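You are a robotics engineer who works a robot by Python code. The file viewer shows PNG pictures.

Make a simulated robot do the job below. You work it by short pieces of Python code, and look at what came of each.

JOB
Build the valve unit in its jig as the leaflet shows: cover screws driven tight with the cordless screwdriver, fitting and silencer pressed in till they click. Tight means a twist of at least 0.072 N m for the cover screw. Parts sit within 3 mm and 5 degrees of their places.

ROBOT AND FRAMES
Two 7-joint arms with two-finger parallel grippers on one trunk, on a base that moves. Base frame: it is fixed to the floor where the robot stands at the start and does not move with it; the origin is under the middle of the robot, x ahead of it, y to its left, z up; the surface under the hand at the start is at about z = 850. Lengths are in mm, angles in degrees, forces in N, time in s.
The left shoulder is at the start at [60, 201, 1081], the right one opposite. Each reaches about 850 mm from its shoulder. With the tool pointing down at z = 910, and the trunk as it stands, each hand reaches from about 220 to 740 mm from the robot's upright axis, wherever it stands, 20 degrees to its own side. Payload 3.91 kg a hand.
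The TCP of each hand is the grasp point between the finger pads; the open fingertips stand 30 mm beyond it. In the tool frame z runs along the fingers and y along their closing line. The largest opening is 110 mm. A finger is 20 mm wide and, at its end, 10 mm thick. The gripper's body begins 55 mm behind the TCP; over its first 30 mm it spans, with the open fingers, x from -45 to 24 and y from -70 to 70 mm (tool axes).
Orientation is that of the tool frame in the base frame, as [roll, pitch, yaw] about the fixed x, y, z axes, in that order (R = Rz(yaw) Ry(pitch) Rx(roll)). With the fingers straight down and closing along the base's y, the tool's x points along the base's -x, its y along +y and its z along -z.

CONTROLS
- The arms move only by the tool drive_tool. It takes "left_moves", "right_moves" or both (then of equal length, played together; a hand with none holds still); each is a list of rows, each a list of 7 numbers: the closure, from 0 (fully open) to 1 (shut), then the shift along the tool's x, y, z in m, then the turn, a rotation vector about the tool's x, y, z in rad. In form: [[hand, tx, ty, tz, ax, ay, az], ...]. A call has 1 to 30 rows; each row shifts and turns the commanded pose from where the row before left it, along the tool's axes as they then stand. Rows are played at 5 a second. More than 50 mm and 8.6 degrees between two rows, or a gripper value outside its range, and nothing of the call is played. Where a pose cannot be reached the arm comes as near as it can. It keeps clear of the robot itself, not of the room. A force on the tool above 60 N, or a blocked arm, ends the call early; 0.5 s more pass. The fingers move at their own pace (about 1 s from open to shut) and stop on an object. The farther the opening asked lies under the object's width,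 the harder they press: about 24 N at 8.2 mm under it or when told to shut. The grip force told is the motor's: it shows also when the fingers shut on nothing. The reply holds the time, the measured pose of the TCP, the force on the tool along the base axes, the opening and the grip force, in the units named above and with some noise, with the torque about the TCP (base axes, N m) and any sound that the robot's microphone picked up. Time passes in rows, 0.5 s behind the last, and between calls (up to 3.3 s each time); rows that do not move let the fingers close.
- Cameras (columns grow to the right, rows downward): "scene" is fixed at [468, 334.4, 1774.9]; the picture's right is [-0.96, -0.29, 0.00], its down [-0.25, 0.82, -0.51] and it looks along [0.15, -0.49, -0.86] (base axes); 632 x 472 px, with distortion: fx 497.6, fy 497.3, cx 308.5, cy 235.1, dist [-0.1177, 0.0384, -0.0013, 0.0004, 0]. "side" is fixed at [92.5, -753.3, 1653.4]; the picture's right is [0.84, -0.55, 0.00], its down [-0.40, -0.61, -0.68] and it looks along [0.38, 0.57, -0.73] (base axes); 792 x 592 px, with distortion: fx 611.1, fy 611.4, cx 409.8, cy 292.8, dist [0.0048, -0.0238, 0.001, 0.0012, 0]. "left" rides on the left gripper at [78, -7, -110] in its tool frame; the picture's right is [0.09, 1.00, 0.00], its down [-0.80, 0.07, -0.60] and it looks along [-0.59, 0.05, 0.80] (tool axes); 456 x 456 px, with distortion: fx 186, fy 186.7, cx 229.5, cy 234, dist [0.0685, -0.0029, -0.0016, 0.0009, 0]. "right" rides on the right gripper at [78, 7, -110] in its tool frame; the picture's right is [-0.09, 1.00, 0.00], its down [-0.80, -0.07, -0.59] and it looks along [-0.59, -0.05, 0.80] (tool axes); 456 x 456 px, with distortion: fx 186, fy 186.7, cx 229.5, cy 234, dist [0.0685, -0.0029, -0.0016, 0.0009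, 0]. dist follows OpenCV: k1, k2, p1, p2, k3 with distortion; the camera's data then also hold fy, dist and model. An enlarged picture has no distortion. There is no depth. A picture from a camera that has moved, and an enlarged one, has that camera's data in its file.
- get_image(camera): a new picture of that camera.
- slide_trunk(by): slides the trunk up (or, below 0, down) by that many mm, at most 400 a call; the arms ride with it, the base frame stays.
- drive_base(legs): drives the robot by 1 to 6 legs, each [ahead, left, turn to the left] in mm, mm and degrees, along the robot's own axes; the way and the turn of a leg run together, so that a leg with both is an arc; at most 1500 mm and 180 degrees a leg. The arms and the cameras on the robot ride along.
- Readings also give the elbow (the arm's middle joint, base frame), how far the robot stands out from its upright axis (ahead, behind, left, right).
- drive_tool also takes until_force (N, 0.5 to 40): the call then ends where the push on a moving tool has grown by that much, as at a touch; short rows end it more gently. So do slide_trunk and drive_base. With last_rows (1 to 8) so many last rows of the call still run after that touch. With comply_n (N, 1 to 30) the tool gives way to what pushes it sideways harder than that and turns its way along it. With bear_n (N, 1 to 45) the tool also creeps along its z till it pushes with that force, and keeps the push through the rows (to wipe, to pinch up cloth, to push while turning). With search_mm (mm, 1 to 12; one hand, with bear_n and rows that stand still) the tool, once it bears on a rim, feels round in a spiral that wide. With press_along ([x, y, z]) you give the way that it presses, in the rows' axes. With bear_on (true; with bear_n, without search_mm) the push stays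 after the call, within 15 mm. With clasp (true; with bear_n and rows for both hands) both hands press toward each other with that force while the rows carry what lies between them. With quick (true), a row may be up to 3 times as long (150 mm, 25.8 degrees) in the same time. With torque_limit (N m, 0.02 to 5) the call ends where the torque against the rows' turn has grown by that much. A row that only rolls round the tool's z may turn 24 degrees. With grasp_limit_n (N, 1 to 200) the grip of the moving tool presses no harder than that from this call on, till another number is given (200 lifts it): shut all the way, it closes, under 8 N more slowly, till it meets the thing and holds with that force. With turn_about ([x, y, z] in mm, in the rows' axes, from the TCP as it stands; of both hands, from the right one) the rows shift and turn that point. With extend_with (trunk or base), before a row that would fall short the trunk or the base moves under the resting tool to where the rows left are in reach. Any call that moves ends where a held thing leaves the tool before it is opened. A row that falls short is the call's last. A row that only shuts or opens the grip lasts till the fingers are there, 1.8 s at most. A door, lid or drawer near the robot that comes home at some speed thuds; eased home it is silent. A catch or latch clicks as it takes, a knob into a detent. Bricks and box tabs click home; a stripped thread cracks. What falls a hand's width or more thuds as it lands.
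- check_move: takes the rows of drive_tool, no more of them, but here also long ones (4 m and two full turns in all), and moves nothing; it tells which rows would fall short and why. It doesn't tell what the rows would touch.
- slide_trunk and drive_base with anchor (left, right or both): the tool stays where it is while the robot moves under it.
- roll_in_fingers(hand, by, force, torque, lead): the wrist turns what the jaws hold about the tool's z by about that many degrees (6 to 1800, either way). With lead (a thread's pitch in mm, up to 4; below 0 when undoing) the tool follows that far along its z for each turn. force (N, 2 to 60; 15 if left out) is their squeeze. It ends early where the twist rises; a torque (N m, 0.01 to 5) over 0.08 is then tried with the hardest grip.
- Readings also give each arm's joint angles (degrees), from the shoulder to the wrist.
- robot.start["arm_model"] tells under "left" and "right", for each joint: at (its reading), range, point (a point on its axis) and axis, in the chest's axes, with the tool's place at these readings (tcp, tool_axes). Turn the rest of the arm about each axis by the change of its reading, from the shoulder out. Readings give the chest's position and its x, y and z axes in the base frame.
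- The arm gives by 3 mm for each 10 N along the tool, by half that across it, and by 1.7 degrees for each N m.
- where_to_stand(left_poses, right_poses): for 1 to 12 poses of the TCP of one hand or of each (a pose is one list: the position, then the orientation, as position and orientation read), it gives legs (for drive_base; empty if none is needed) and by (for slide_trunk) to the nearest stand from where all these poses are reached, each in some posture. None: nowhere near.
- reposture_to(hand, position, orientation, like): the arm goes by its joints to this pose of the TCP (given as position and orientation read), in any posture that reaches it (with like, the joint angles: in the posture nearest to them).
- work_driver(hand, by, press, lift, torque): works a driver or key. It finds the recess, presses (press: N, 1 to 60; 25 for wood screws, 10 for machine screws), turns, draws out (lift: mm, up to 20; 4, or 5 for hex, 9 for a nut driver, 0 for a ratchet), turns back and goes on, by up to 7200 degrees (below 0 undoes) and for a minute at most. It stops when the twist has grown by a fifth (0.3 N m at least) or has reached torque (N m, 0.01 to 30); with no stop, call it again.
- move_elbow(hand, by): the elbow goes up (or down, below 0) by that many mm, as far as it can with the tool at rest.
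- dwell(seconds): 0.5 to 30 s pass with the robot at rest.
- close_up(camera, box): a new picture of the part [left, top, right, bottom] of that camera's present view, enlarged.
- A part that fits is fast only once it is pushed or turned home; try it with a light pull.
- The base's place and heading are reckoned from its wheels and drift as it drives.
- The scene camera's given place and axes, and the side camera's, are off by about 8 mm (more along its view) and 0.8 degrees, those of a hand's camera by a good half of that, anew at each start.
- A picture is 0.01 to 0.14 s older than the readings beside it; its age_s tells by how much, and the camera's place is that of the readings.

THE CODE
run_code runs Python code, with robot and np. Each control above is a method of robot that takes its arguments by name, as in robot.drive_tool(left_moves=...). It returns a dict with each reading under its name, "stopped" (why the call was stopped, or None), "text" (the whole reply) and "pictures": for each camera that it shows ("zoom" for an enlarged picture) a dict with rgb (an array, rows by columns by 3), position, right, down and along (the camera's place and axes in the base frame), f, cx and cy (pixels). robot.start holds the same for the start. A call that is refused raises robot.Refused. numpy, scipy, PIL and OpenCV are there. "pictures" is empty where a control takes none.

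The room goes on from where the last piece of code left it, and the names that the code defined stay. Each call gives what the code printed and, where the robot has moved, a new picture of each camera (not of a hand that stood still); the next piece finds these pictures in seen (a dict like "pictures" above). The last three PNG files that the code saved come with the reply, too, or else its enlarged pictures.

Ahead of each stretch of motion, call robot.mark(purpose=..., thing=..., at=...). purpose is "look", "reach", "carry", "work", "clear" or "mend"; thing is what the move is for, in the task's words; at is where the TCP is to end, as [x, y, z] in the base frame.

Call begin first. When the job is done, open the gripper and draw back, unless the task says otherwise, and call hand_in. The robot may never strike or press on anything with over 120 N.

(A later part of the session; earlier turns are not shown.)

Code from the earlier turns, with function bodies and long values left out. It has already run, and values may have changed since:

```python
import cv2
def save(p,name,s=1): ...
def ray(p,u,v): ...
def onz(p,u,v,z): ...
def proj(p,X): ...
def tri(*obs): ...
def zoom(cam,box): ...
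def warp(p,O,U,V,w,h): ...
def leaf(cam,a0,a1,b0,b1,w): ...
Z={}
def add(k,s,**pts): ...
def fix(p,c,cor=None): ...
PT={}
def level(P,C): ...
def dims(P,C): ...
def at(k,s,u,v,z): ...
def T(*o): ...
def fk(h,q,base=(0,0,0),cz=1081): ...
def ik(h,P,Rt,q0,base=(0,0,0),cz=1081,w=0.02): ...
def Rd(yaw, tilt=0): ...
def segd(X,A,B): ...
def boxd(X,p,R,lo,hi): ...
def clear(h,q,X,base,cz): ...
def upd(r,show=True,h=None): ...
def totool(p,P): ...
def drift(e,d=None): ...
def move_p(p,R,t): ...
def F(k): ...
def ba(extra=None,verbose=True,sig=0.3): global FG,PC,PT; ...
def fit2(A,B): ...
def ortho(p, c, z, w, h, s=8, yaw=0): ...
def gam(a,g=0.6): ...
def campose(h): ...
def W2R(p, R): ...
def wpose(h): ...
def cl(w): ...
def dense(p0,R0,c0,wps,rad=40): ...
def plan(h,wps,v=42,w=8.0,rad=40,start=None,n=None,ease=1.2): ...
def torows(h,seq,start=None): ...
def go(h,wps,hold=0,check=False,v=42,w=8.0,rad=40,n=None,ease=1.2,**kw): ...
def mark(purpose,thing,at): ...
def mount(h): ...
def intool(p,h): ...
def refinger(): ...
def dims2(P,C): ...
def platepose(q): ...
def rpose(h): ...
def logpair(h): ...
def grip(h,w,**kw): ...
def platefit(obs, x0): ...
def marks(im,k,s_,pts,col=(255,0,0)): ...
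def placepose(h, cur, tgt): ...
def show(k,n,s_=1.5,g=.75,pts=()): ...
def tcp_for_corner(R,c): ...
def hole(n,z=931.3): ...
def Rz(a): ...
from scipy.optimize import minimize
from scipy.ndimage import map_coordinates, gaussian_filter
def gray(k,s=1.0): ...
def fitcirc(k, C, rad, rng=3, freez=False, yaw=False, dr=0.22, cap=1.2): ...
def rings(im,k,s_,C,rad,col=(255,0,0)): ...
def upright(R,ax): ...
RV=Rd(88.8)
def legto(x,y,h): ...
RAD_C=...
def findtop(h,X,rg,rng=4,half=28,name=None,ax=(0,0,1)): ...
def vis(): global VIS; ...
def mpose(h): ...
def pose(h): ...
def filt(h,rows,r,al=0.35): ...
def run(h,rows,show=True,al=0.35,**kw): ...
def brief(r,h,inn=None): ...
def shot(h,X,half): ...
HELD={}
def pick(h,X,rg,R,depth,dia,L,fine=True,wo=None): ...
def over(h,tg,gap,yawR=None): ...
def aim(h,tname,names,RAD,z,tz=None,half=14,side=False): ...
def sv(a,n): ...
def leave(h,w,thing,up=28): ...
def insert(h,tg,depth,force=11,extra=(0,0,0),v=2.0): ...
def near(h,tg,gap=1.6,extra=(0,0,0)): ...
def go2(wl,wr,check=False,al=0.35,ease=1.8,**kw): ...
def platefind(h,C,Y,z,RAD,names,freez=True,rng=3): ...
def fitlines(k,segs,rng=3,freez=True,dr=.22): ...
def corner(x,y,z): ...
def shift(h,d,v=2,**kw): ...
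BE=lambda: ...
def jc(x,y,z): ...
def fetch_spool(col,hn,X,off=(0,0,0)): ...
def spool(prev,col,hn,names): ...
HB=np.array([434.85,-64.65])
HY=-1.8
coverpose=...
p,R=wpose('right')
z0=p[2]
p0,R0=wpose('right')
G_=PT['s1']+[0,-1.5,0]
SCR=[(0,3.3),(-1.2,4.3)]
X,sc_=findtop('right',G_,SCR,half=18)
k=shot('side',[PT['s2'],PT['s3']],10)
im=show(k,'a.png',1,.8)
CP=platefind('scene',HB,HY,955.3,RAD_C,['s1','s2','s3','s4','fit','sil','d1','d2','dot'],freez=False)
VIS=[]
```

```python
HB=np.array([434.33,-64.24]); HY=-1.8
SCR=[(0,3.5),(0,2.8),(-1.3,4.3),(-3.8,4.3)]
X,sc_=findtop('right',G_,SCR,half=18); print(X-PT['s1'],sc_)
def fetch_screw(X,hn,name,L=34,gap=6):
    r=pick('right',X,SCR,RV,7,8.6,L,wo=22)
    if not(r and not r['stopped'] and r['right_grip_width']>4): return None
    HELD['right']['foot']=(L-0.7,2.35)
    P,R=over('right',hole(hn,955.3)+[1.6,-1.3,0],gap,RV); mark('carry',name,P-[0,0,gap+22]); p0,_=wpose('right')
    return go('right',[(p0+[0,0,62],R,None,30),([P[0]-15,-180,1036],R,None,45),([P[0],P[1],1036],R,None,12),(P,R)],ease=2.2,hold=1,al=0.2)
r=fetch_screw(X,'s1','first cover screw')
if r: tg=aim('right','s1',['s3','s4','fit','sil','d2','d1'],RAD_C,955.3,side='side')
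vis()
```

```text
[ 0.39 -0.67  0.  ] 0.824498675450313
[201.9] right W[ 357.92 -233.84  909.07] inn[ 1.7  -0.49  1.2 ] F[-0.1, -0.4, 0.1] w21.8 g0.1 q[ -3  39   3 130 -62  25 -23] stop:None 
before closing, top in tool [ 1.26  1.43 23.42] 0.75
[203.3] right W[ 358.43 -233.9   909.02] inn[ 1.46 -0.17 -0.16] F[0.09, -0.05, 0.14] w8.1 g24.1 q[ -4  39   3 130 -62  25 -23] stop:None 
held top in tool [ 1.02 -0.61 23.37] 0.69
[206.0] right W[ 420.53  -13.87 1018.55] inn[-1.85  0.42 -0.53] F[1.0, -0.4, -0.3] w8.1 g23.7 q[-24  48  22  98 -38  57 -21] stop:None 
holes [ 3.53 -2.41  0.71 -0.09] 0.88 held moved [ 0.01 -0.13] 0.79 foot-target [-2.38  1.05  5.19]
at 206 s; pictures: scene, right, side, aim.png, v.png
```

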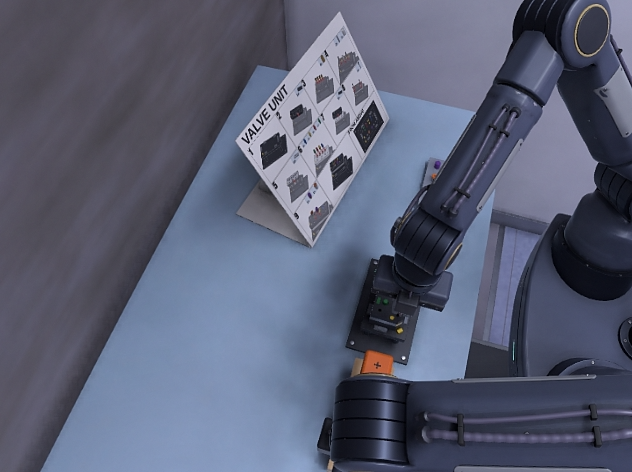

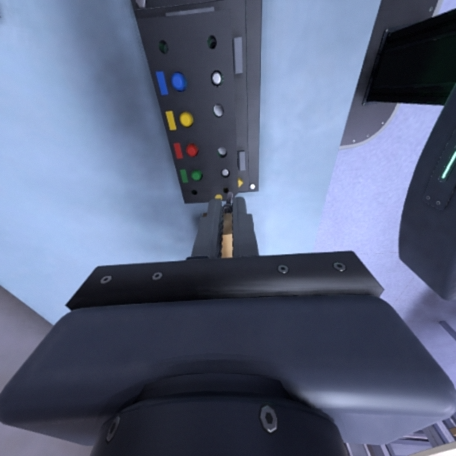

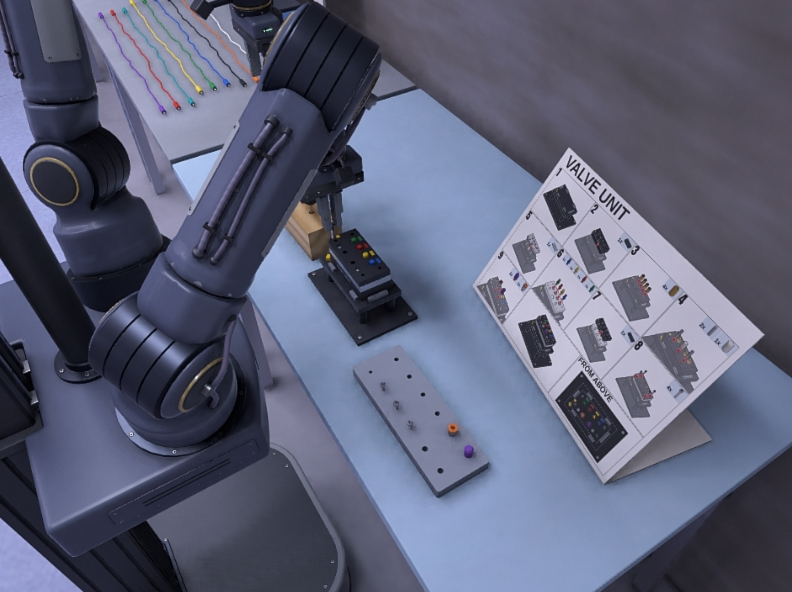

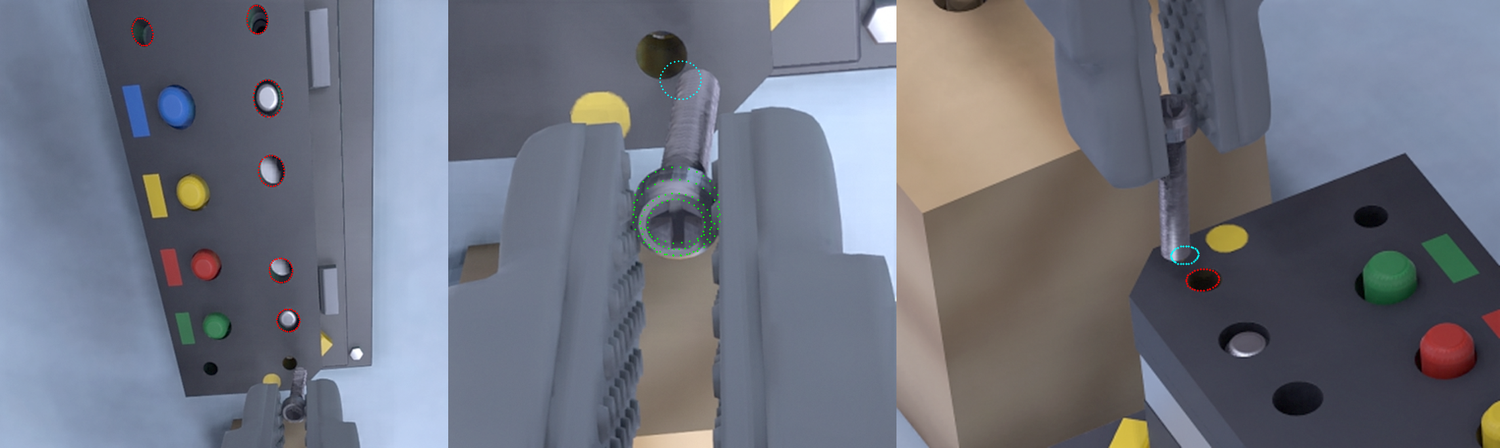

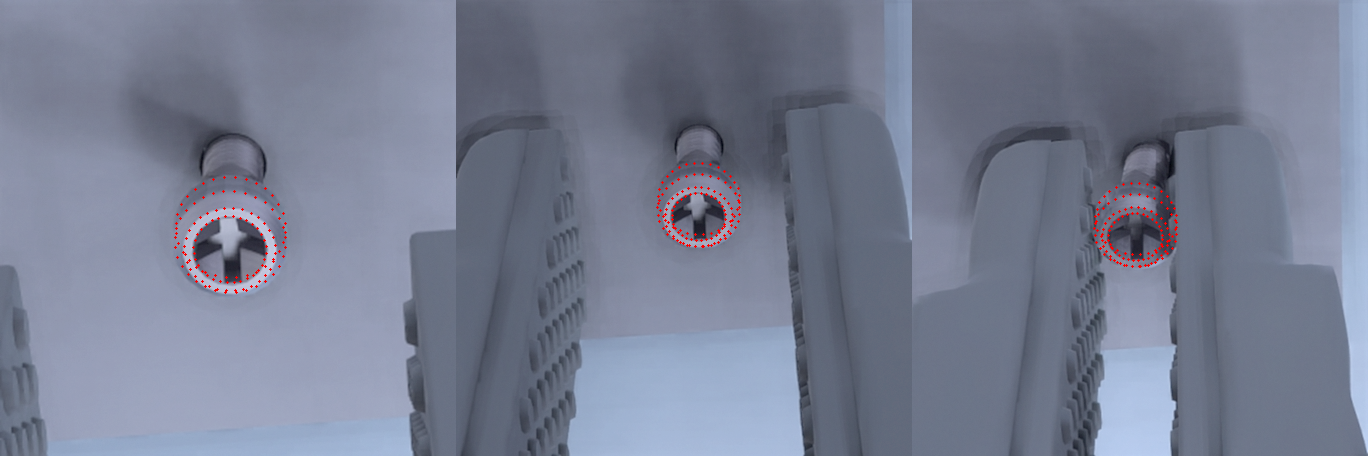

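```python
def silh(p,T_,B,r_,lo=0.35):
    a=(T_-B)/np.linalg.norm(T_-B); v=p['position']-B; v/=np.linalg.norm(v); n=np.cross(a,v); n/=np.linalg.norm(n); m=np.cross(n,a)
    if m@v<0: m=-m
    t=np.linspace(0.03,1-lo,14)[:,None]; ax=B+t*(T_-B); th=np.linspace(-1.35,1.35,22)[:,None]; dd=np.sin(th)*n+np.cos(th)*m
    w=np.cross(v,n); w*=np.sign(w@(-a)) if abs(w@a)>1e-6 else 1
    Pn=np.vstack([ax+r_*n,ax-r_*n,B+r_*dd]); N=np.vstack([np.tile(n,(14,1)),np.tile(-n,(14,1)),np.sin(th)*n+np.cos(th)*w]); return Pn,N
def aimscrew(h,hn,names,snames,RAD=RAD_C,z=955.3,r_=2.35,chamf=0.5):
    H=HELD[h]; p,R=wpose(h); top=p+R@H['G']; B0=top-(R@H['AX'])*(H['L']-chamf)
    C0=np.array([hole(n,z) for n in names]); k=shot(h,np.vstack([C0,top]),12)
    x,s1,C=fitcirc(k,C0,[RAD[n] for n in names],freez=True,yaw=True,rng=4.2); m=C0.mean(0); tg=Rz(x[3])@(hole(hn,z)-m)+m+x[:3]
    k2=shot(h,[top,B0],18); y,sy,_=fitcirc(k2,[tg],[RAD[hn]],rng=0.6)
    if sy>0.55: tg=tg+y[:3]
    C1=np.array([hole(n,z) for n in snames]); k3=shot('side',np.vstack([C1,hole(hn,z+34)]),8)
    xs,s3,_=fitcirc(k3,C1,[RAD[n] for n in snames],rng=2); sh=hole(hn,z)+xs[:3]-tg
    views=[(F(k2),gray(k2,.8),np.zeros(3)),(F(k3),gray(k3,.8),sh)]
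    def sc(B):
        o=0
        for pp,G,d in views:
            Pn,N=silh(pp,top+d,B+d,r_); v=[]
            for s_ in(-.25,.25):
                uv=proj(pp,Pn+s_*N); v.append(np.stack([map_coordinates(G[...,j],[uv[:,1],uv[:,0]],order=1,mode='nearest') for j in range(3)],-1))
            o-=np.tanh(np.linalg.norm(v[1]-v[0],axis=-1)/1.5).mean()
        return o/2
    g=np.arange(-3,3.01,.5); best=min((sc(B0+[a,b,c]),a,b,c) for a in g for b in g for c in np.arange(-2,4.1,1))
    y0=B0+best[1:]; s=minimize(sc,y0,method='Nelder-Mead',options=dict(initial_simplex=np.vstack([y0,y0+.3*np.eye(3)]),xatol=.01,fatol=1e-5)); B=s.x
    ax=(top-B)/np.linalg.norm(top-B); H['AX']=R.T@ax; H['L']=np.linalg.norm(top-B)+chamf
    ims=[]
    for kk,(pp,G,d) in zip((k2,k3),views):
        im=gam(Z[kk]['rgb'],.7)
        for u,v in proj(pp,silh(pp,top+d,B+d,r_)[0]): cv2.circle(im,(int(round(u)),int(round(v))),1,(0,255,255),-1)
        rings(im,kk,1,[tg+d],[RAD[hn]]); ims.append(cv2.resize(im,(int(im.shape[1]*480/im.shape[0]),480)))
    sv(np.hstack(ims),'aim.png'); print('fits',round(s1,2),round(sy,2),round(s3,2),round(-s.fun,2),'L',round(H['L'],1),'axis',ax,'tip-target',B-ax*chamf-tg); return tg
tg=aimscrew('right','s1',['s3','s4','fit','sil','d2','d1'],['d1','fit','s2','dot'])
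```

```text
fits 0.88 0.97 0.99 0.89 L 32.3 axis [ 0.06 -0.01  1.  ] tip-target [-4.27  1.06  6.93]
at 206 s; pictures: aim.png
```

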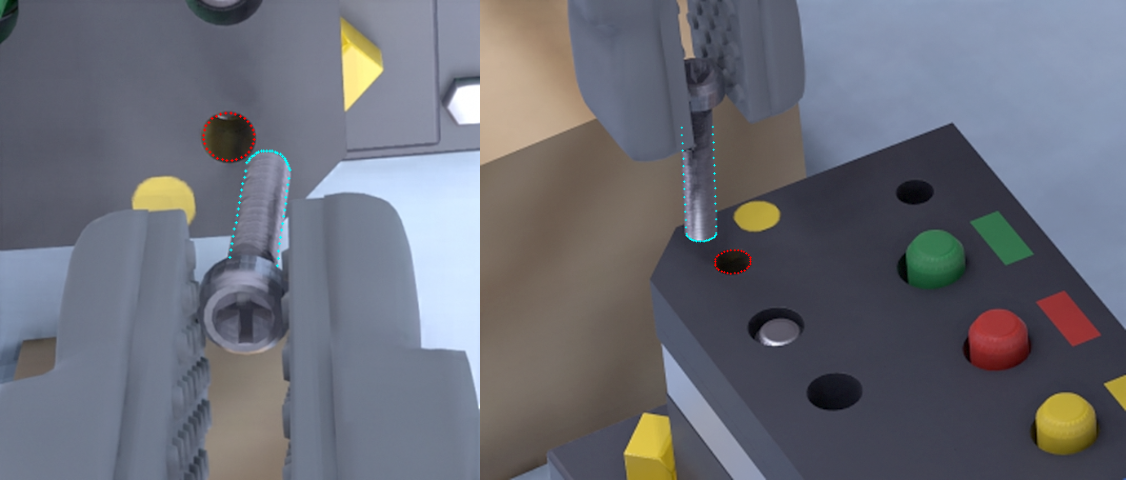

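```python
r=near('right',tg,1.8)
tg=aimscrew('right','s1',['s3','s4','fit','sil','d2','d1'],['d1','fit','s2','dot'])
def feed(h,tg,depth=20.5,force=3.5):
    P,R=over(h,np.array(tg),0); z0=wpose(h)[0][2]-P[2]
    r=go(h,[(P+[0,0,min(1.0,max(z0,0.5))],R,None,0.3),(P-[0,0,depth],R)],v=2.0,until_force=force,al=0.0)
    H=HELD[h]; p,R=wpose(h); d=p+R@(H['G']-H['L']*H['AX'])-tg; print('tip - rim',d); return r,-d[2]
r,d=feed('right',tg)
```

```text
[207.1] right W[ 421.32  -14.41 1013.4 ] inn[-0.91  1.28 -1.97] F[0.4, 0.5, -0.5] w8.1 g23.6 q[-26  48  20 100 -42  54 -17] stop:None 
fits 0.85 0.79 0.92 0.9 L 31.7 axis [0.01 0.01 1.  ] tip-target [1.72 0.5  1.26]
[210.2] right W[418.78 -15.32 991.61] inn[ 0.22  1.17 -1.01] F[-0.2, 0.3, 0.6] w8.1 g23.4 q[-27  50  18 102 -44  50 -15] stop:None 
tip - rim [ -0.   -0.  -20.5]
at 210 s; pictures: scene, right, side, aim.png
```

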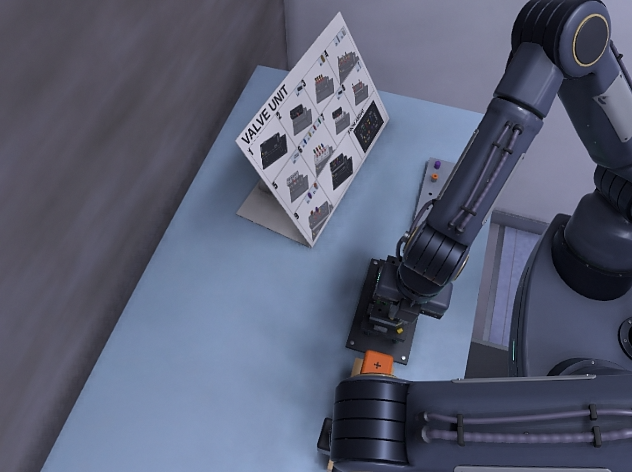

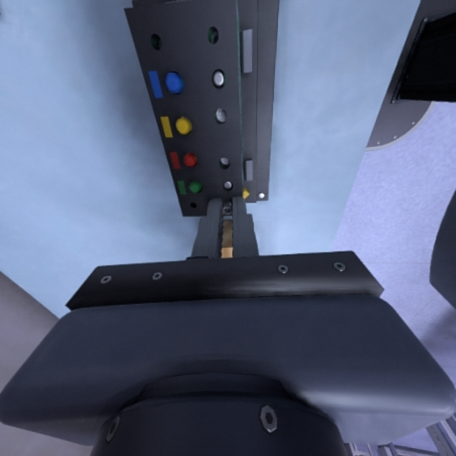

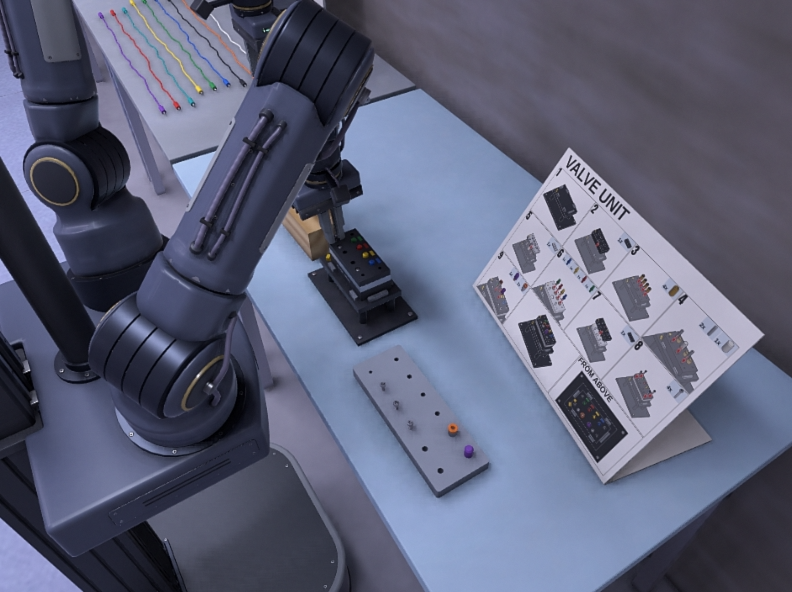

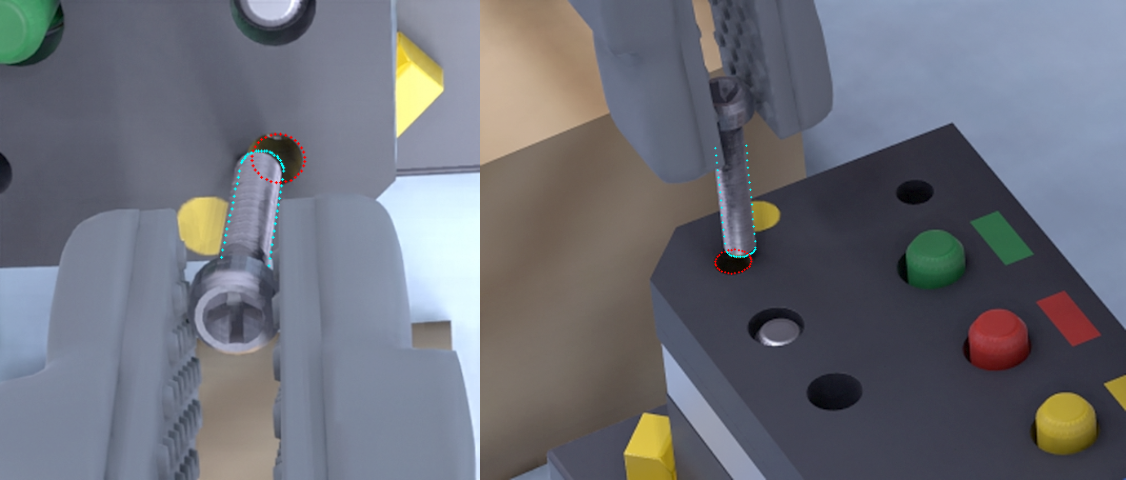

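```python
def peek(hn,z=960):
    k=shot('side',hole(hn,z),20); k2=shot('right',hole(hn,z),24)
    sv(np.hstack([cv2.resize(gam(Z[k]['rgb'],.7),(614,456)),gam(Z[k2]['rgb'],.7)]),'peek.png')
peek('s1')
```

```text
at 210 s; pictures: peek.png
```

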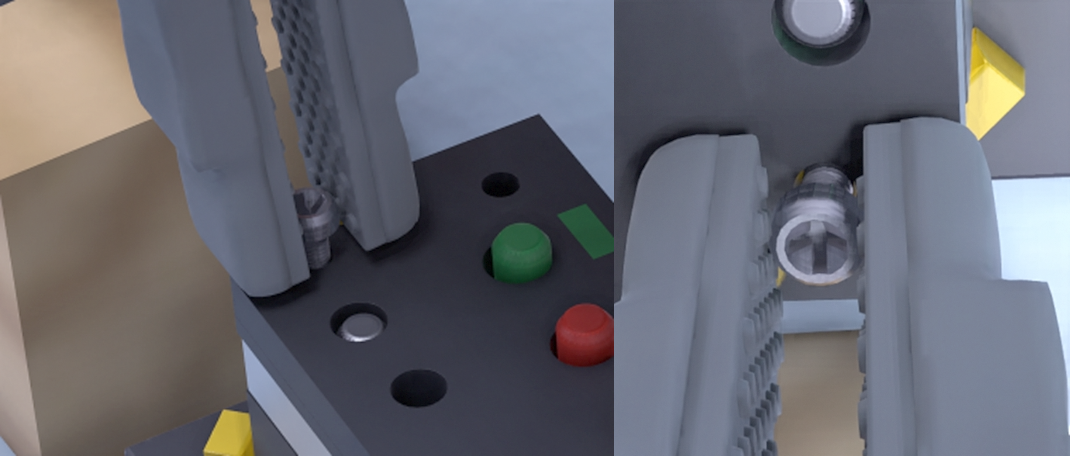

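```python
def screw(prev,tn,hn,name,names,snames):
    leave('right',17,prev); p0,R0=wpose('right'); G_=PT[tn]+[0.5,-1.5,0]; mark('reach',name,G_+[0,0,23])
    r=go('right',[(p0+[0,0,28],R0,None,14),([395,-170,1020],RV,cl(25),55),(G_+[2,6,85],RV,None,28),(G_+[0,0,46],RV)],ease=2.0,al=0.3)
    if r['stopped']: return None
    X,sc_=findtop('right',G_,SCR,half=18); print(X-PT[tn],sc_)
    if sc_<0.6: return None
    r=fetch_screw(X,hn,name,L=32,gap=6)
    if not r or r['stopped']: return None
    tg=aimscrew('right',hn,names,snames)
    r=near('right',tg,1.8)
    return aimscrew('right',hn,names,snames)
tg=screw('first cover screw','s2','s2','second cover screw',['s3','s4','fit','sil','d2'],['d2','fit','sil','s3','s4']); VIS=[]
if tg is not None:
    r,d=feed('right',tg); peek('s2')
```

```text
[211.0] right W[418.24 -14.73 990.89] inn[-1.54  1.69 -2.06] F[0.24, 0.08, 0.09] w17.0 g0.1 q[-27  50  18 102 -44  50 -15] stop:None 
[213.5] right W[ 356.67 -274.19  930.98] inn[ 0.35  0.56 -2.21] F[-0.1, -0.6, -0.8] w24.2 g0.1 q[  6  32   6 132 -56  28 -38] stop:None 
[ 0.3 -2.5  0. ] 0.7885713932480292
[214.6] right W[ 356.77 -275.62  907.79] inn[ 1.15 -0.76 -2.44] F[0.7, -0.3, -0.3] w21.8 g0.0 q[  4  36   2 131 -62  24 -32] stop:None 
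before closing, top in tool [-0.63  0.59 22.15] 0.77
[215.4] right W[ 357.02 -275.83  907.09] inn[ 0.71 -0.59 -2.  ] F[-0.09, 0.2, -0.08] w8.1 g24.2 q[  4  36   2 131 -62  24 -32] stop:None 
held top in tool [-0.59 -0.64 21.45] 0.72
[218.3] right W[ 452.52  -16.2  1015.08] inn[-1.5   2.47  1.65] F[-0.5, 0.1, -0.1] w8.1 g23.8 q[-23  50  21  92 -38  59 -25] stop:None 
fits 0.94 0.98 0.99 0.86 L 31.4 axis [0.04 0.01 1.  ] tip-target [-1.65  2.25  8.13]
[219.6] right W[ 452.21  -18.96 1008.72] inn[-0.57  1.21  0.09] F[0.5, -0.2, -0.1] w8.1 g23.9 q[-23  50  20  95 -40  55 -24] stop:None 
fits 0.95 0.81 0.99 0.91 L 30.0 axis [0.   0.03 1.  ] tip-target [-0.19 -2.12  2.55]
[223.0] right W[452.27 -18.16 986.81] inn[-1.18  0.94  0.  ] F[0.3, -1.0, -0.4] w8.1 g24.4 q[-22  52  19  96 -41  51 -23] stop:stopped in row 13 (right hand): the force on the tool changed by as much as was asked; the commanded pose now lies on the row's line, as far along as the tool got 
tip - rim [ -0.    -0.   -19.34]
at 223 s; pictures: scene, right, side, aim.png, peek.png
```

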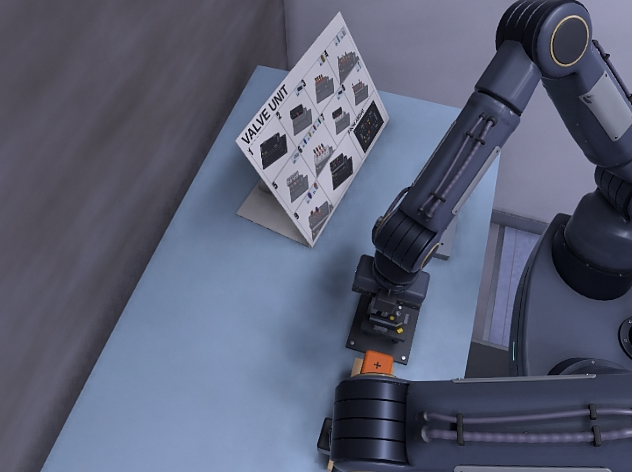

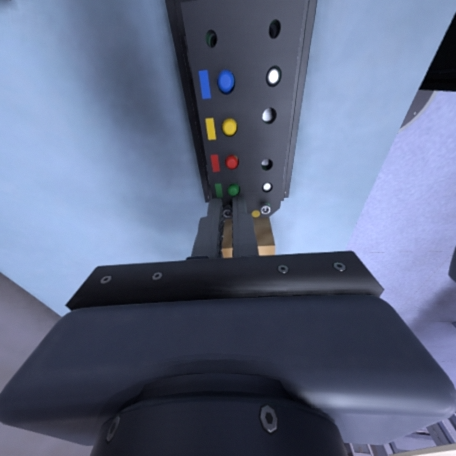

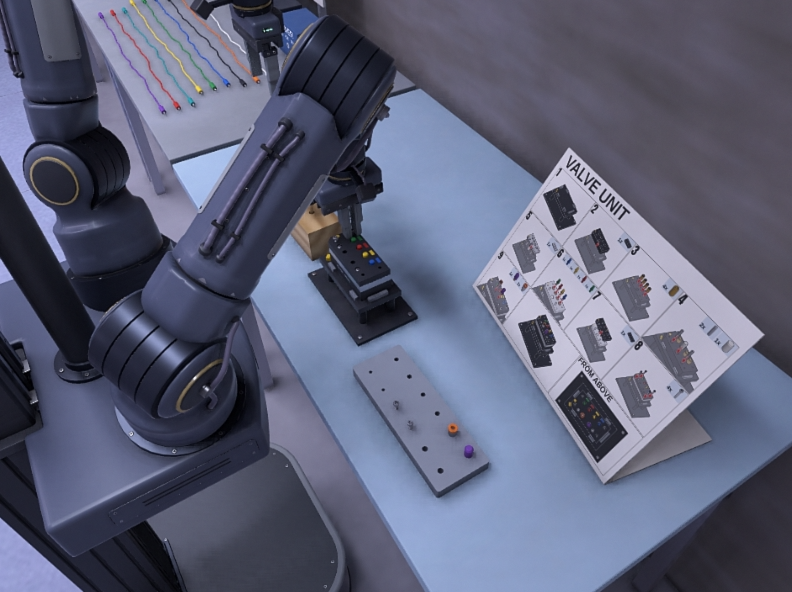

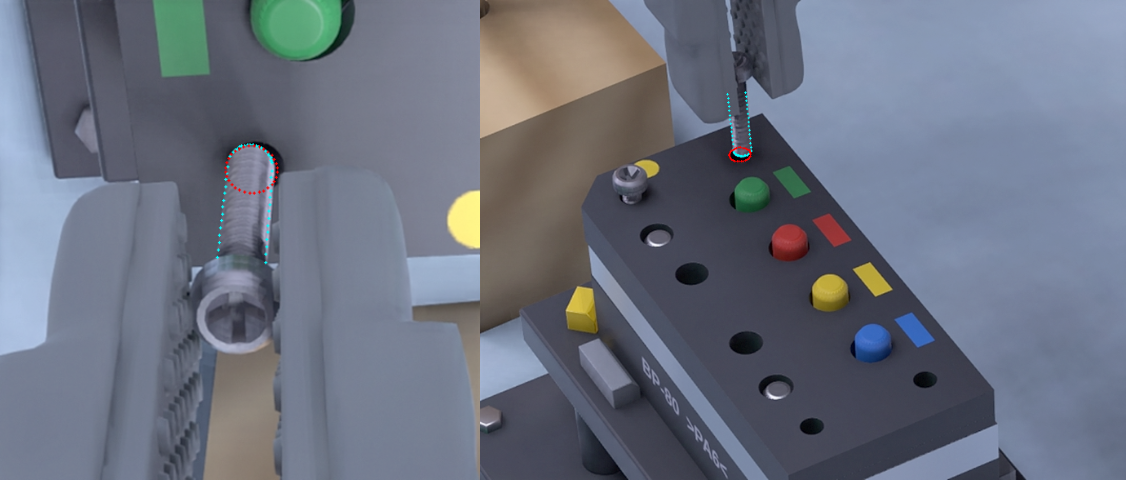

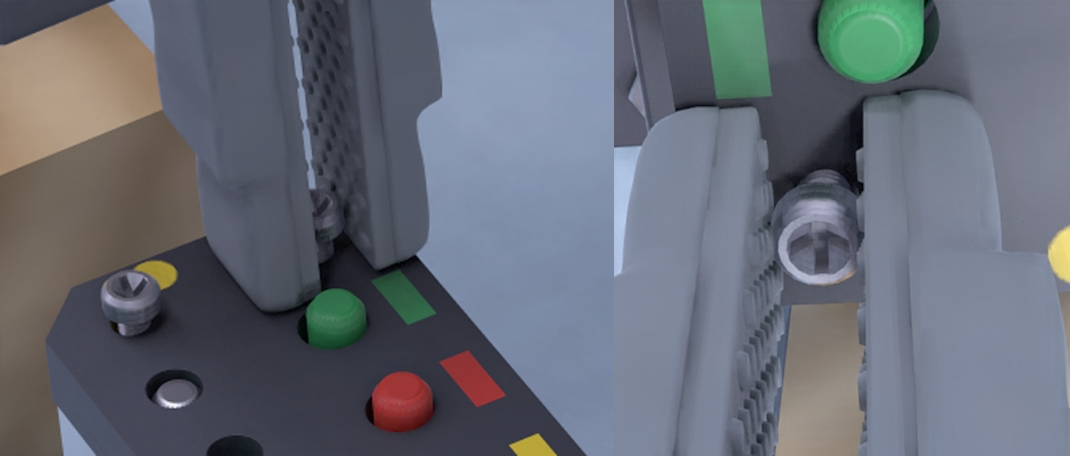

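```python
import inspect
_old=aimscrew
def aimscrew(h,hn,names,snames,RAD=RAD_C,z=955.3,r_=2.35,chamf=0.5,L0=32.0):
    H=HELD[h]; p,R=wpose(h); top=p+R@H['G']; B0=top-(R@H['AX'])*(L0-chamf)
    C0=np.array([hole(n,z) for n in names]); k=shot(h,np.vstack([C0,top]),12)
    x,s1,C=fitcirc(k,C0,[RAD[n] for n in names],freez=True,yaw=True,rng=4.2); m=C0.mean(0); tg=Rz(x[3])@(hole(hn,z)-m)+m+x[:3]
    k2=shot(h,[top,B0],18); y,sy,_=fitcirc(k2,[tg],[RAD[hn]],rng=0.6)
    if sy>0.9: tg=tg+y[:3]
    C1=np.array([hole(n,z) for n in snames]); k3=shot('side',np.vstack([C1,hole(hn,z+34),hole(hn,z)]),8)
    xs,s3,_=fitcirc(k3,C1,[RAD[n] for n in snames],rng=2); sh=hole(hn,z)+xs[:3]-tg
    views=[(F(k2),gray(k2,.8),np.zeros(3),1.0),(F(k3),gray(k3,.8),sh,0.5)]
    def sc(B):
        o=0
        for pp,G,d,w in views:
            Pn,N=silh(pp,top+d,B+d,r_); v=[]
            for s_ in(-.25,.25):
                uv=proj(pp,Pn+s_*N); v.append(np.stack([map_coordinates(G[...,j],[uv[:,1],uv[:,0]],order=1,mode='nearest') for j in range(3)],-1))
            o-=w*np.tanh(np.linalg.norm(v[1]-v[0],axis=-1)/1.5).mean()
        return o/1.5+0.04*(np.linalg.norm(top-B)+chamf-L0)**2
    g=np.arange(-3,3.01,.4); best=min((sc(B0+[a,b,c]),a,b,c) for a in g for b in g for c in (-.7,0,.7))
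    y0=B0+best[1:]; s=minimize(sc,y0,method='Nelder-Mead',options=dict(initial_simplex=np.vstack([y0,y0+.3*np.eye(3)]),xatol=.01,fatol=1e-5)); B=s.x
    ax=(top-B)/np.linalg.norm(top-B); H['AX']=R.T@ax; H['L']=np.linalg.norm(top-B)+chamf
    ims=[]
    for kk,(pp,G,d,w) in zip((k2,k3),views):
        im=gam(Z[kk]['rgb'],.7)
        for u,v in proj(pp,silh(pp,top+d,B+d,r_)[0]): cv2.circle(im,(int(round(u)),int(round(v))),1,(0,255,255),-1)
        rings(im,kk,1,[tg+d],[RAD[hn]]); ims.append(cv2.resize(im,(int(im.shape[1]*400/im.shape[0]),400)))
    sv(np.hstack(ims),'aim.png'); print('fits',x,round(s1,2),round(sy,2),round(s3,2),round(-s.fun,2),'L',round(H['L'],1),'axis',ax,'tip-target',B-ax*chamf-tg); return tg
tg=screw('second cover screw','s3','s3','third cover screw',['s4','s3','d2','sil','fit'],['s4','d2','sil','s3']); VIS=[]
```

```text
[223.8] right W[451.76 -17.95 987.26] inn[-1.44  0.6   1.29] F[-0.14, -0.42, 0.08] w17.0 g0.0 q[-22  52  19  96 -41  51 -23] stop:None 
[226.3] right W[ 355.75 -314.99  931.32] inn[ 0.03 -2.02 -1.18] F[-0.3, 0.7, -0.4] w24.1 g0.1 q[ 13  29   5 131 -54  28 -48] stop:None 
[ 0.99 -0.44  0.  ] 0.8068160473006435
[227.5] right W[ 356.11 -313.6   908.52] inn[-0.34 -0.79 -0.45] F[0.0, -0.2, -0.4] w22.1 g0.1 q[ 11  33   1 131 -60  24 -42] stop:None 
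before closing, top in tool [ 1.69  0.43 22.84] 0.79
[228.3] right W[ 356.17 -313.96  908.46] inn[ 0.16 -1.04 -0.16] F[0.08, 0.19, -0.14] w8.1 g24.0 q[ 11  33   0 131 -61  23 -42] stop:None 
held top in tool [ 1.22 -0.74 22.79] 0.72
[230.7] right W[ 449.49 -114.38 1016.18] inn[-0.67  1.97  0.47] F[-0.7, 0.6, 0.6] w8.1 g23.8 q[-12  40  20 104 -39  54 -34] stop:None 
fits [ 1.29 -2.3  -0.12  0.42] 0.94 0.9 0.98 0.91 L 31.4 axis [0.04 0.01 1.  ] tip-target [-1.28  1.04  6.86]
[231.7] right W[ 448.58 -115.85 1011.1 ] inn[-1.4   0.88  1.18] F[0.3, -0.3, 0.0] w8.1 g23.4 q[-12  40  19 106 -40  51 -32] stop:None 
fits [ 1.86 -1.8  -0.02  0.38] 0.96 0.8 0.95 0.9 L 31.4 axis [-0.01  0.    1.  ] tip-target [-0.28 -0.65  1.64]
at 232 s; pictures: scene, right, side, aim.png
```

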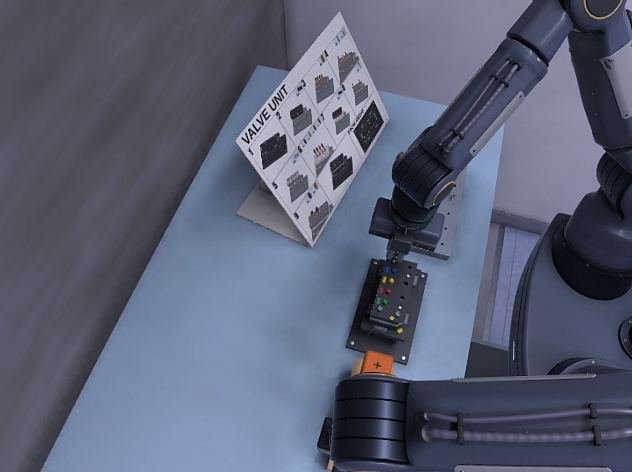

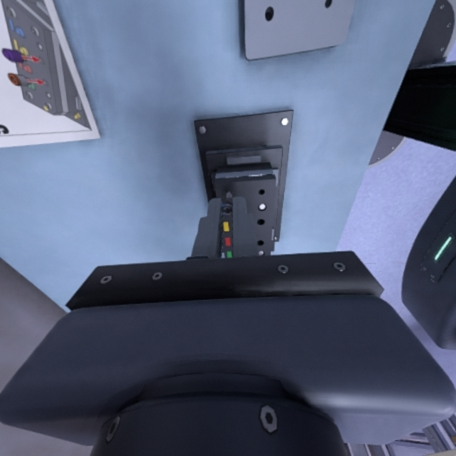

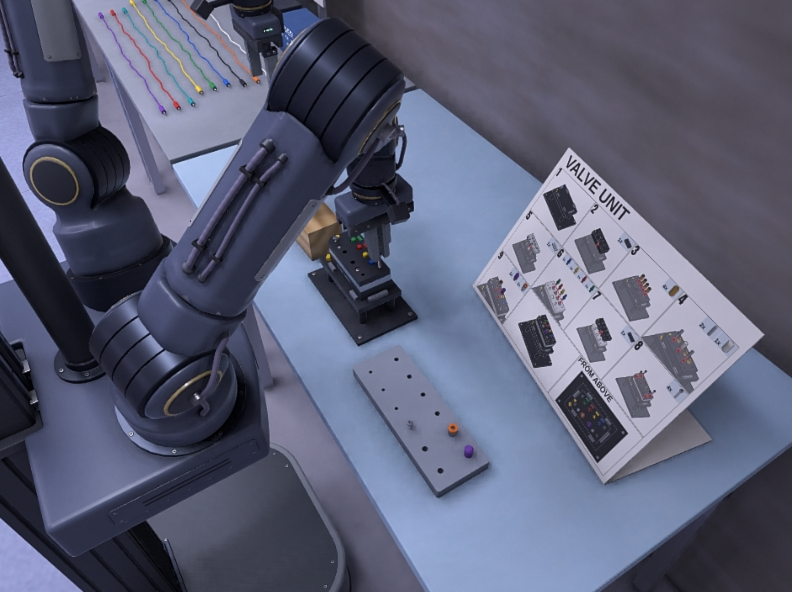

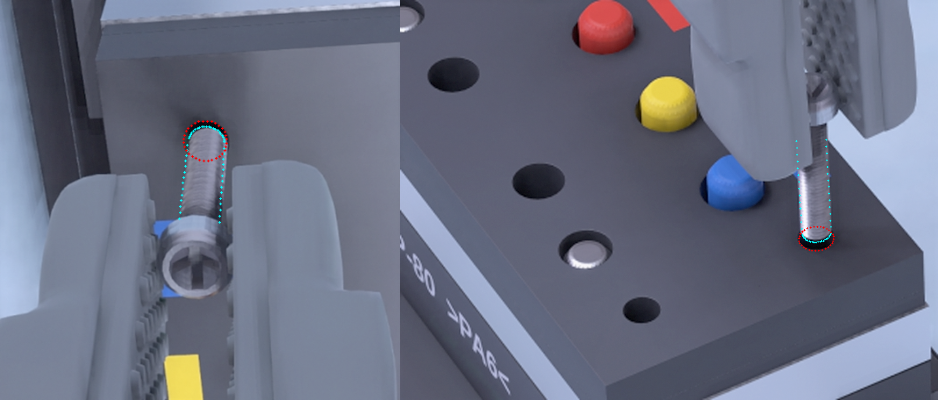

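```python
r,d=feed('right',tg,depth=19.5); peek('s3')
if d>17:
    tg=screw('third cover screw','s4','s4','fourth cover screw',['s4','d2','sil','fit'],['s4','d2','sil','fit']); VIS=[]
```

```text
[234.4] right W[ 449.29 -115.36  989.98] inn[-0.33  1.65  0.49] F[-0.2, 0.3, 0.0] w8.1 g24.0 q[-12  42  18 107 -42  48 -30] stop:None 
tip - rim [  0.   -0.  -19.5]
[235.2] right W[ 449.25 -114.7   990.31] inn[-0.12  1.9   0.93] F[-0.29, 0.1, -0.09] w17.4 g0.1 q[-12  42  18 107 -42  48 -30] stop:None 
[237.7] right W[ 354.45 -354.29  931.44] inn[-1.35  0.42 -0.66] F[-0.4, 0.0, 0.4] w24.9 g0.0 q[ 21  27   5 130 -51  28 -59] stop:None 
[ 0.93 -1.54  0.  ] 0.7899351264024079
[238.6] right W[ 355.3  -354.6   909.06] inn[ 0.03 -0.39  1.19] F[0.5, 0.1, -0.2] w22.0 g0.0 q[ 19  31   1 129 -56  24 -55] stop:None 
before closing, top in tool [ 0.04  0.92 23.42] 0.77
[239.4] right W[ 355.29 -354.83  909.18] inn[-0.03 -0.66  0.36] F[0.26, -0.09, -0.19] w8.0 g23.8 q[ 19  31   1 129 -56  24 -55] stop:None 
held top in tool [-0.64 -0.71 23.54] 0.74
[242.1] right W[ 418.21 -115.4  1016.74] inn[ 2.68  1.42 -0.52] F[-0.2, -0.7, -0.4] w8.0 g23.6 q[-12  38  21 110 -39  52 -30] stop:None 
fits [-0.54 -1.84  0.69  0.13] 0.48 0.87 0.89 0.91 L 31.5 axis [0.04 0.01 1.  ] tip-target [1.24 0.53 5.76]
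[243.4] right W[ 414.58 -116.46 1012.75] inn[ 0.21  0.6  -1.3 ] F[-0.5, -0.1, -1.2] w8.0 g23.7 q[-13  36  20 113 -41  48 -27] stop:None 
fits [ 1.13 -0.73  0.57  0.26] 0.6 0.82 0.63 0.87 L 31.3 axis [-0.01  0.01  1.  ] tip-target [-1.44 -1.35  2.13]
at 243 s; pictures: scene, right, side, peek.png, aim.png
```

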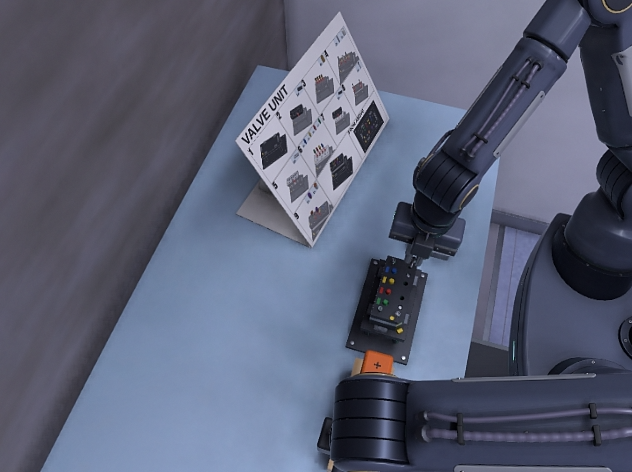

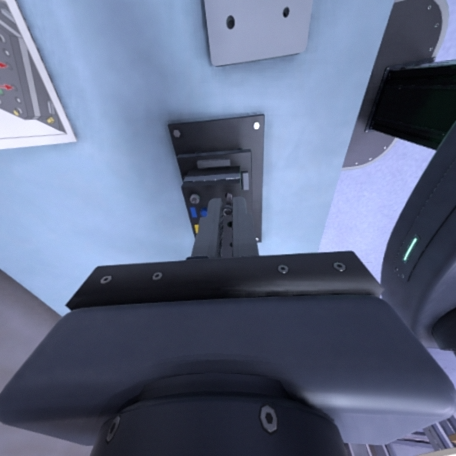

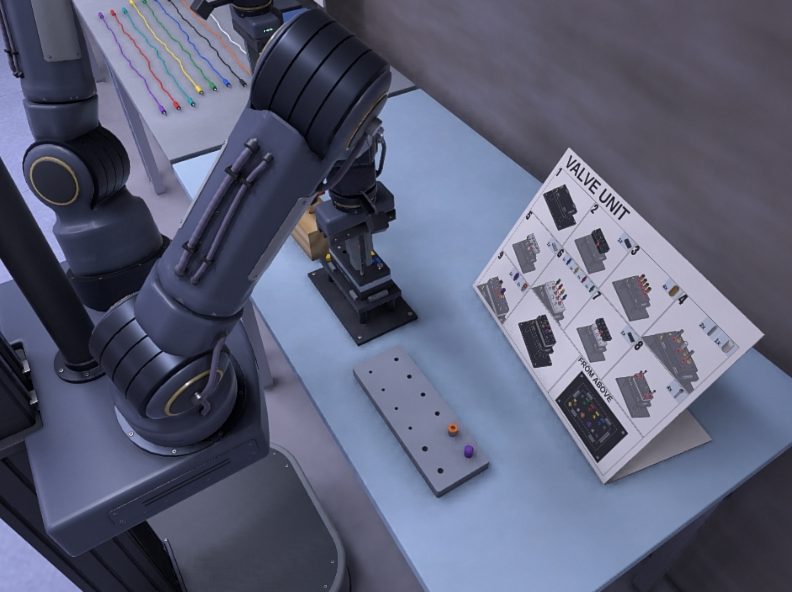

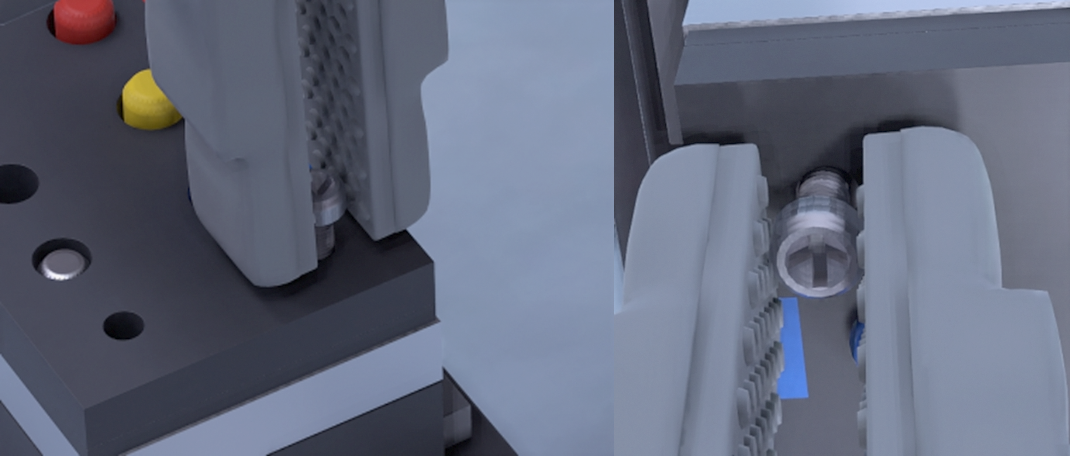

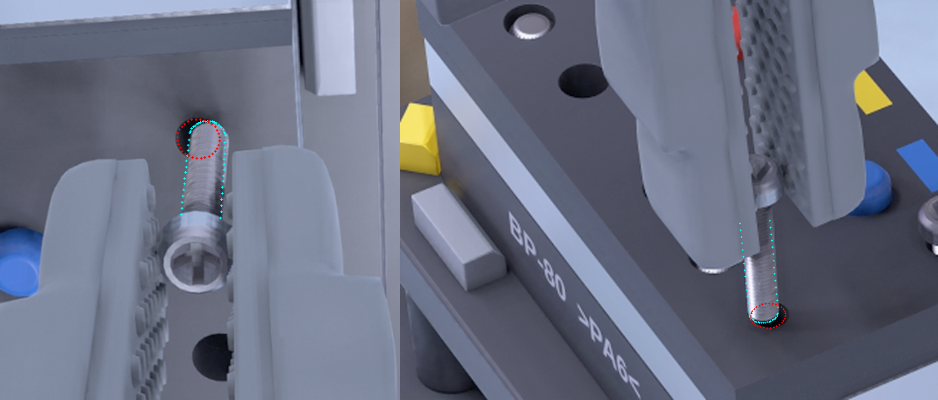

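```python
r,d=feed('right',tg,depth=19.5); peek('s4')
DT=PT['drv'].copy(); print(DT)
kd=shot('left',[DT,DT-[0,0,160]],34); show(kd,'a.png',2,.8); 
```

```text
[245.9] right W[ 416.53 -115.52  999.56] inn[0.62 1.15 0.  ] F[-0.2, 0.0, -1.2] w8.0 g24.0 q[-13  38  19 113 -42  46 -27] stop:stopped in row 10 (right hand): the force on the tool changed by as much as was asked; the commanded pose now lies on the row's line, as far along as the tool got 
tip - rim [  0.    -0.   -11.07]
[ 438.24  120.26 1075.79]
at 246 s; pictures: scene, right, side, peek.png, a.png
```

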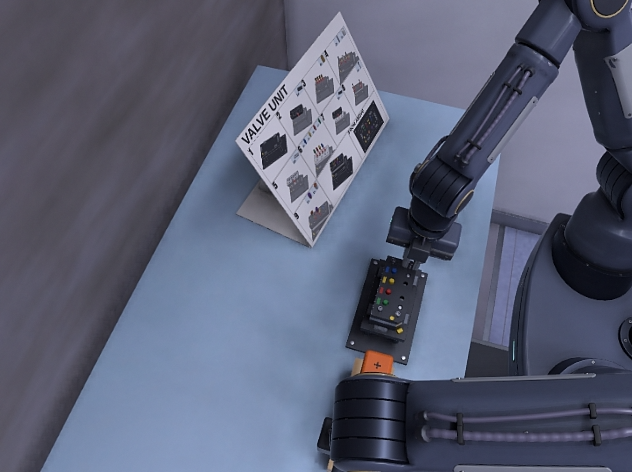

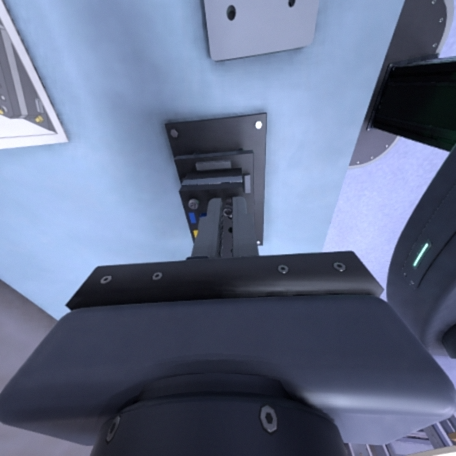

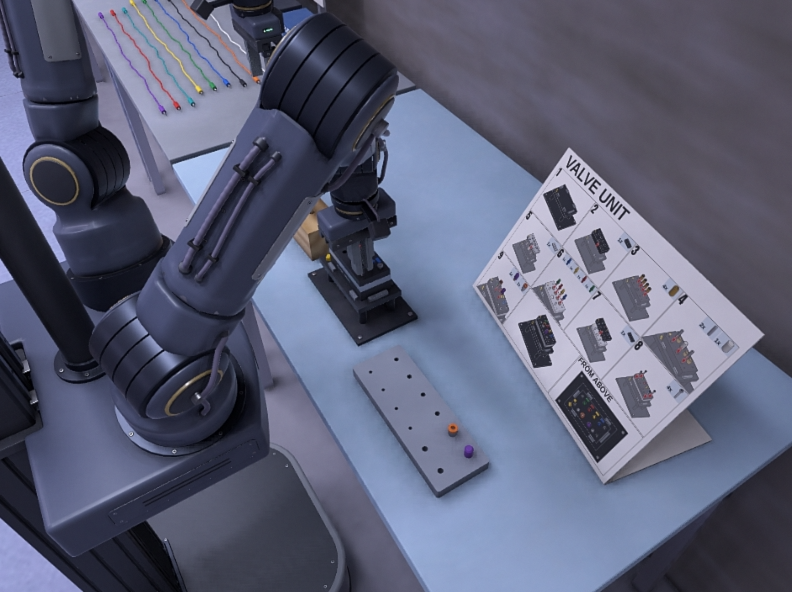

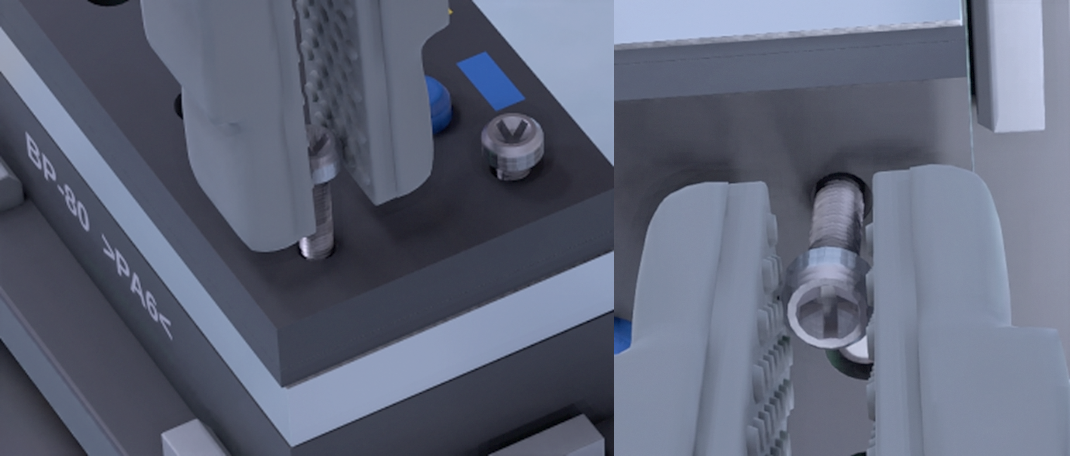

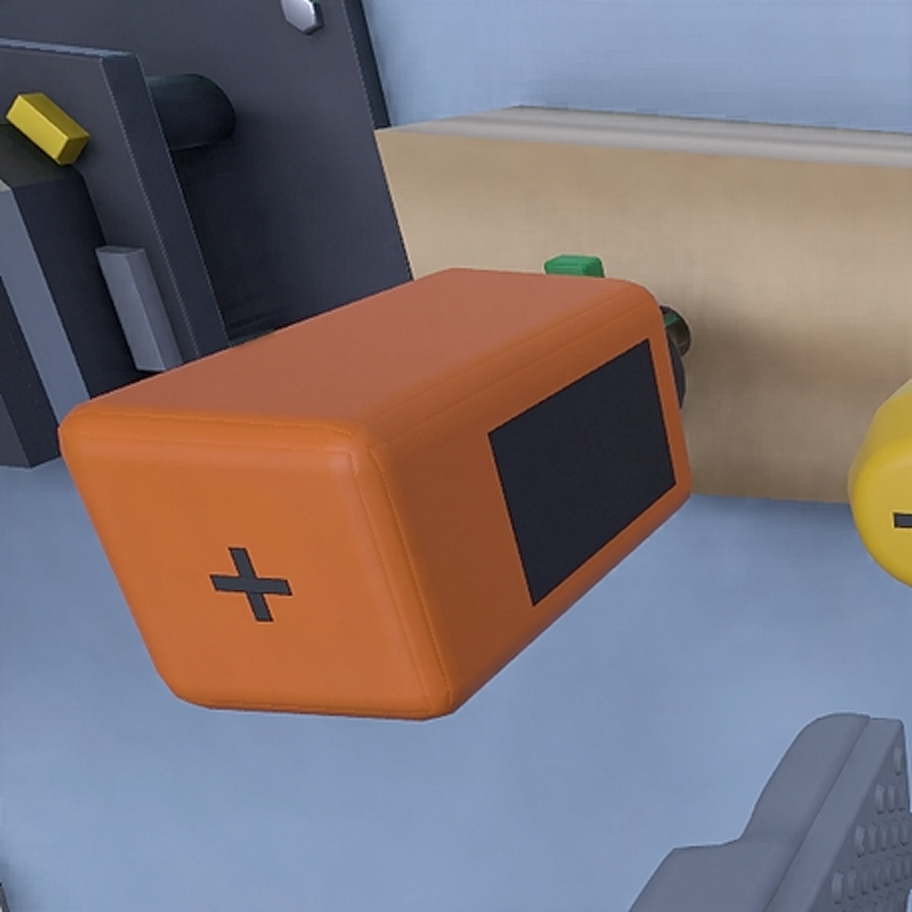

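```python
p,R=wpose('right')
r=go('right',[(p+[0.6,-0.4,0.2],R,None,0.2),(p+[0.6,-0.4,-8.5],R)],v=1.5,until_force=5,al=0.0); print(p[2]-wpose('right')[0][2]); peek('s4')
```

```text
[247.8] right W[ 417.13 -115.92  991.06] inn[0.86 1.19 0.86] F[-0.5, -0.6, 1.2] w8.0 g24.5 q[-13  39  18 113 -43  45 -26] stop:None 
8.5
at 248 s; pictures: scene, right, side, peek.png
```

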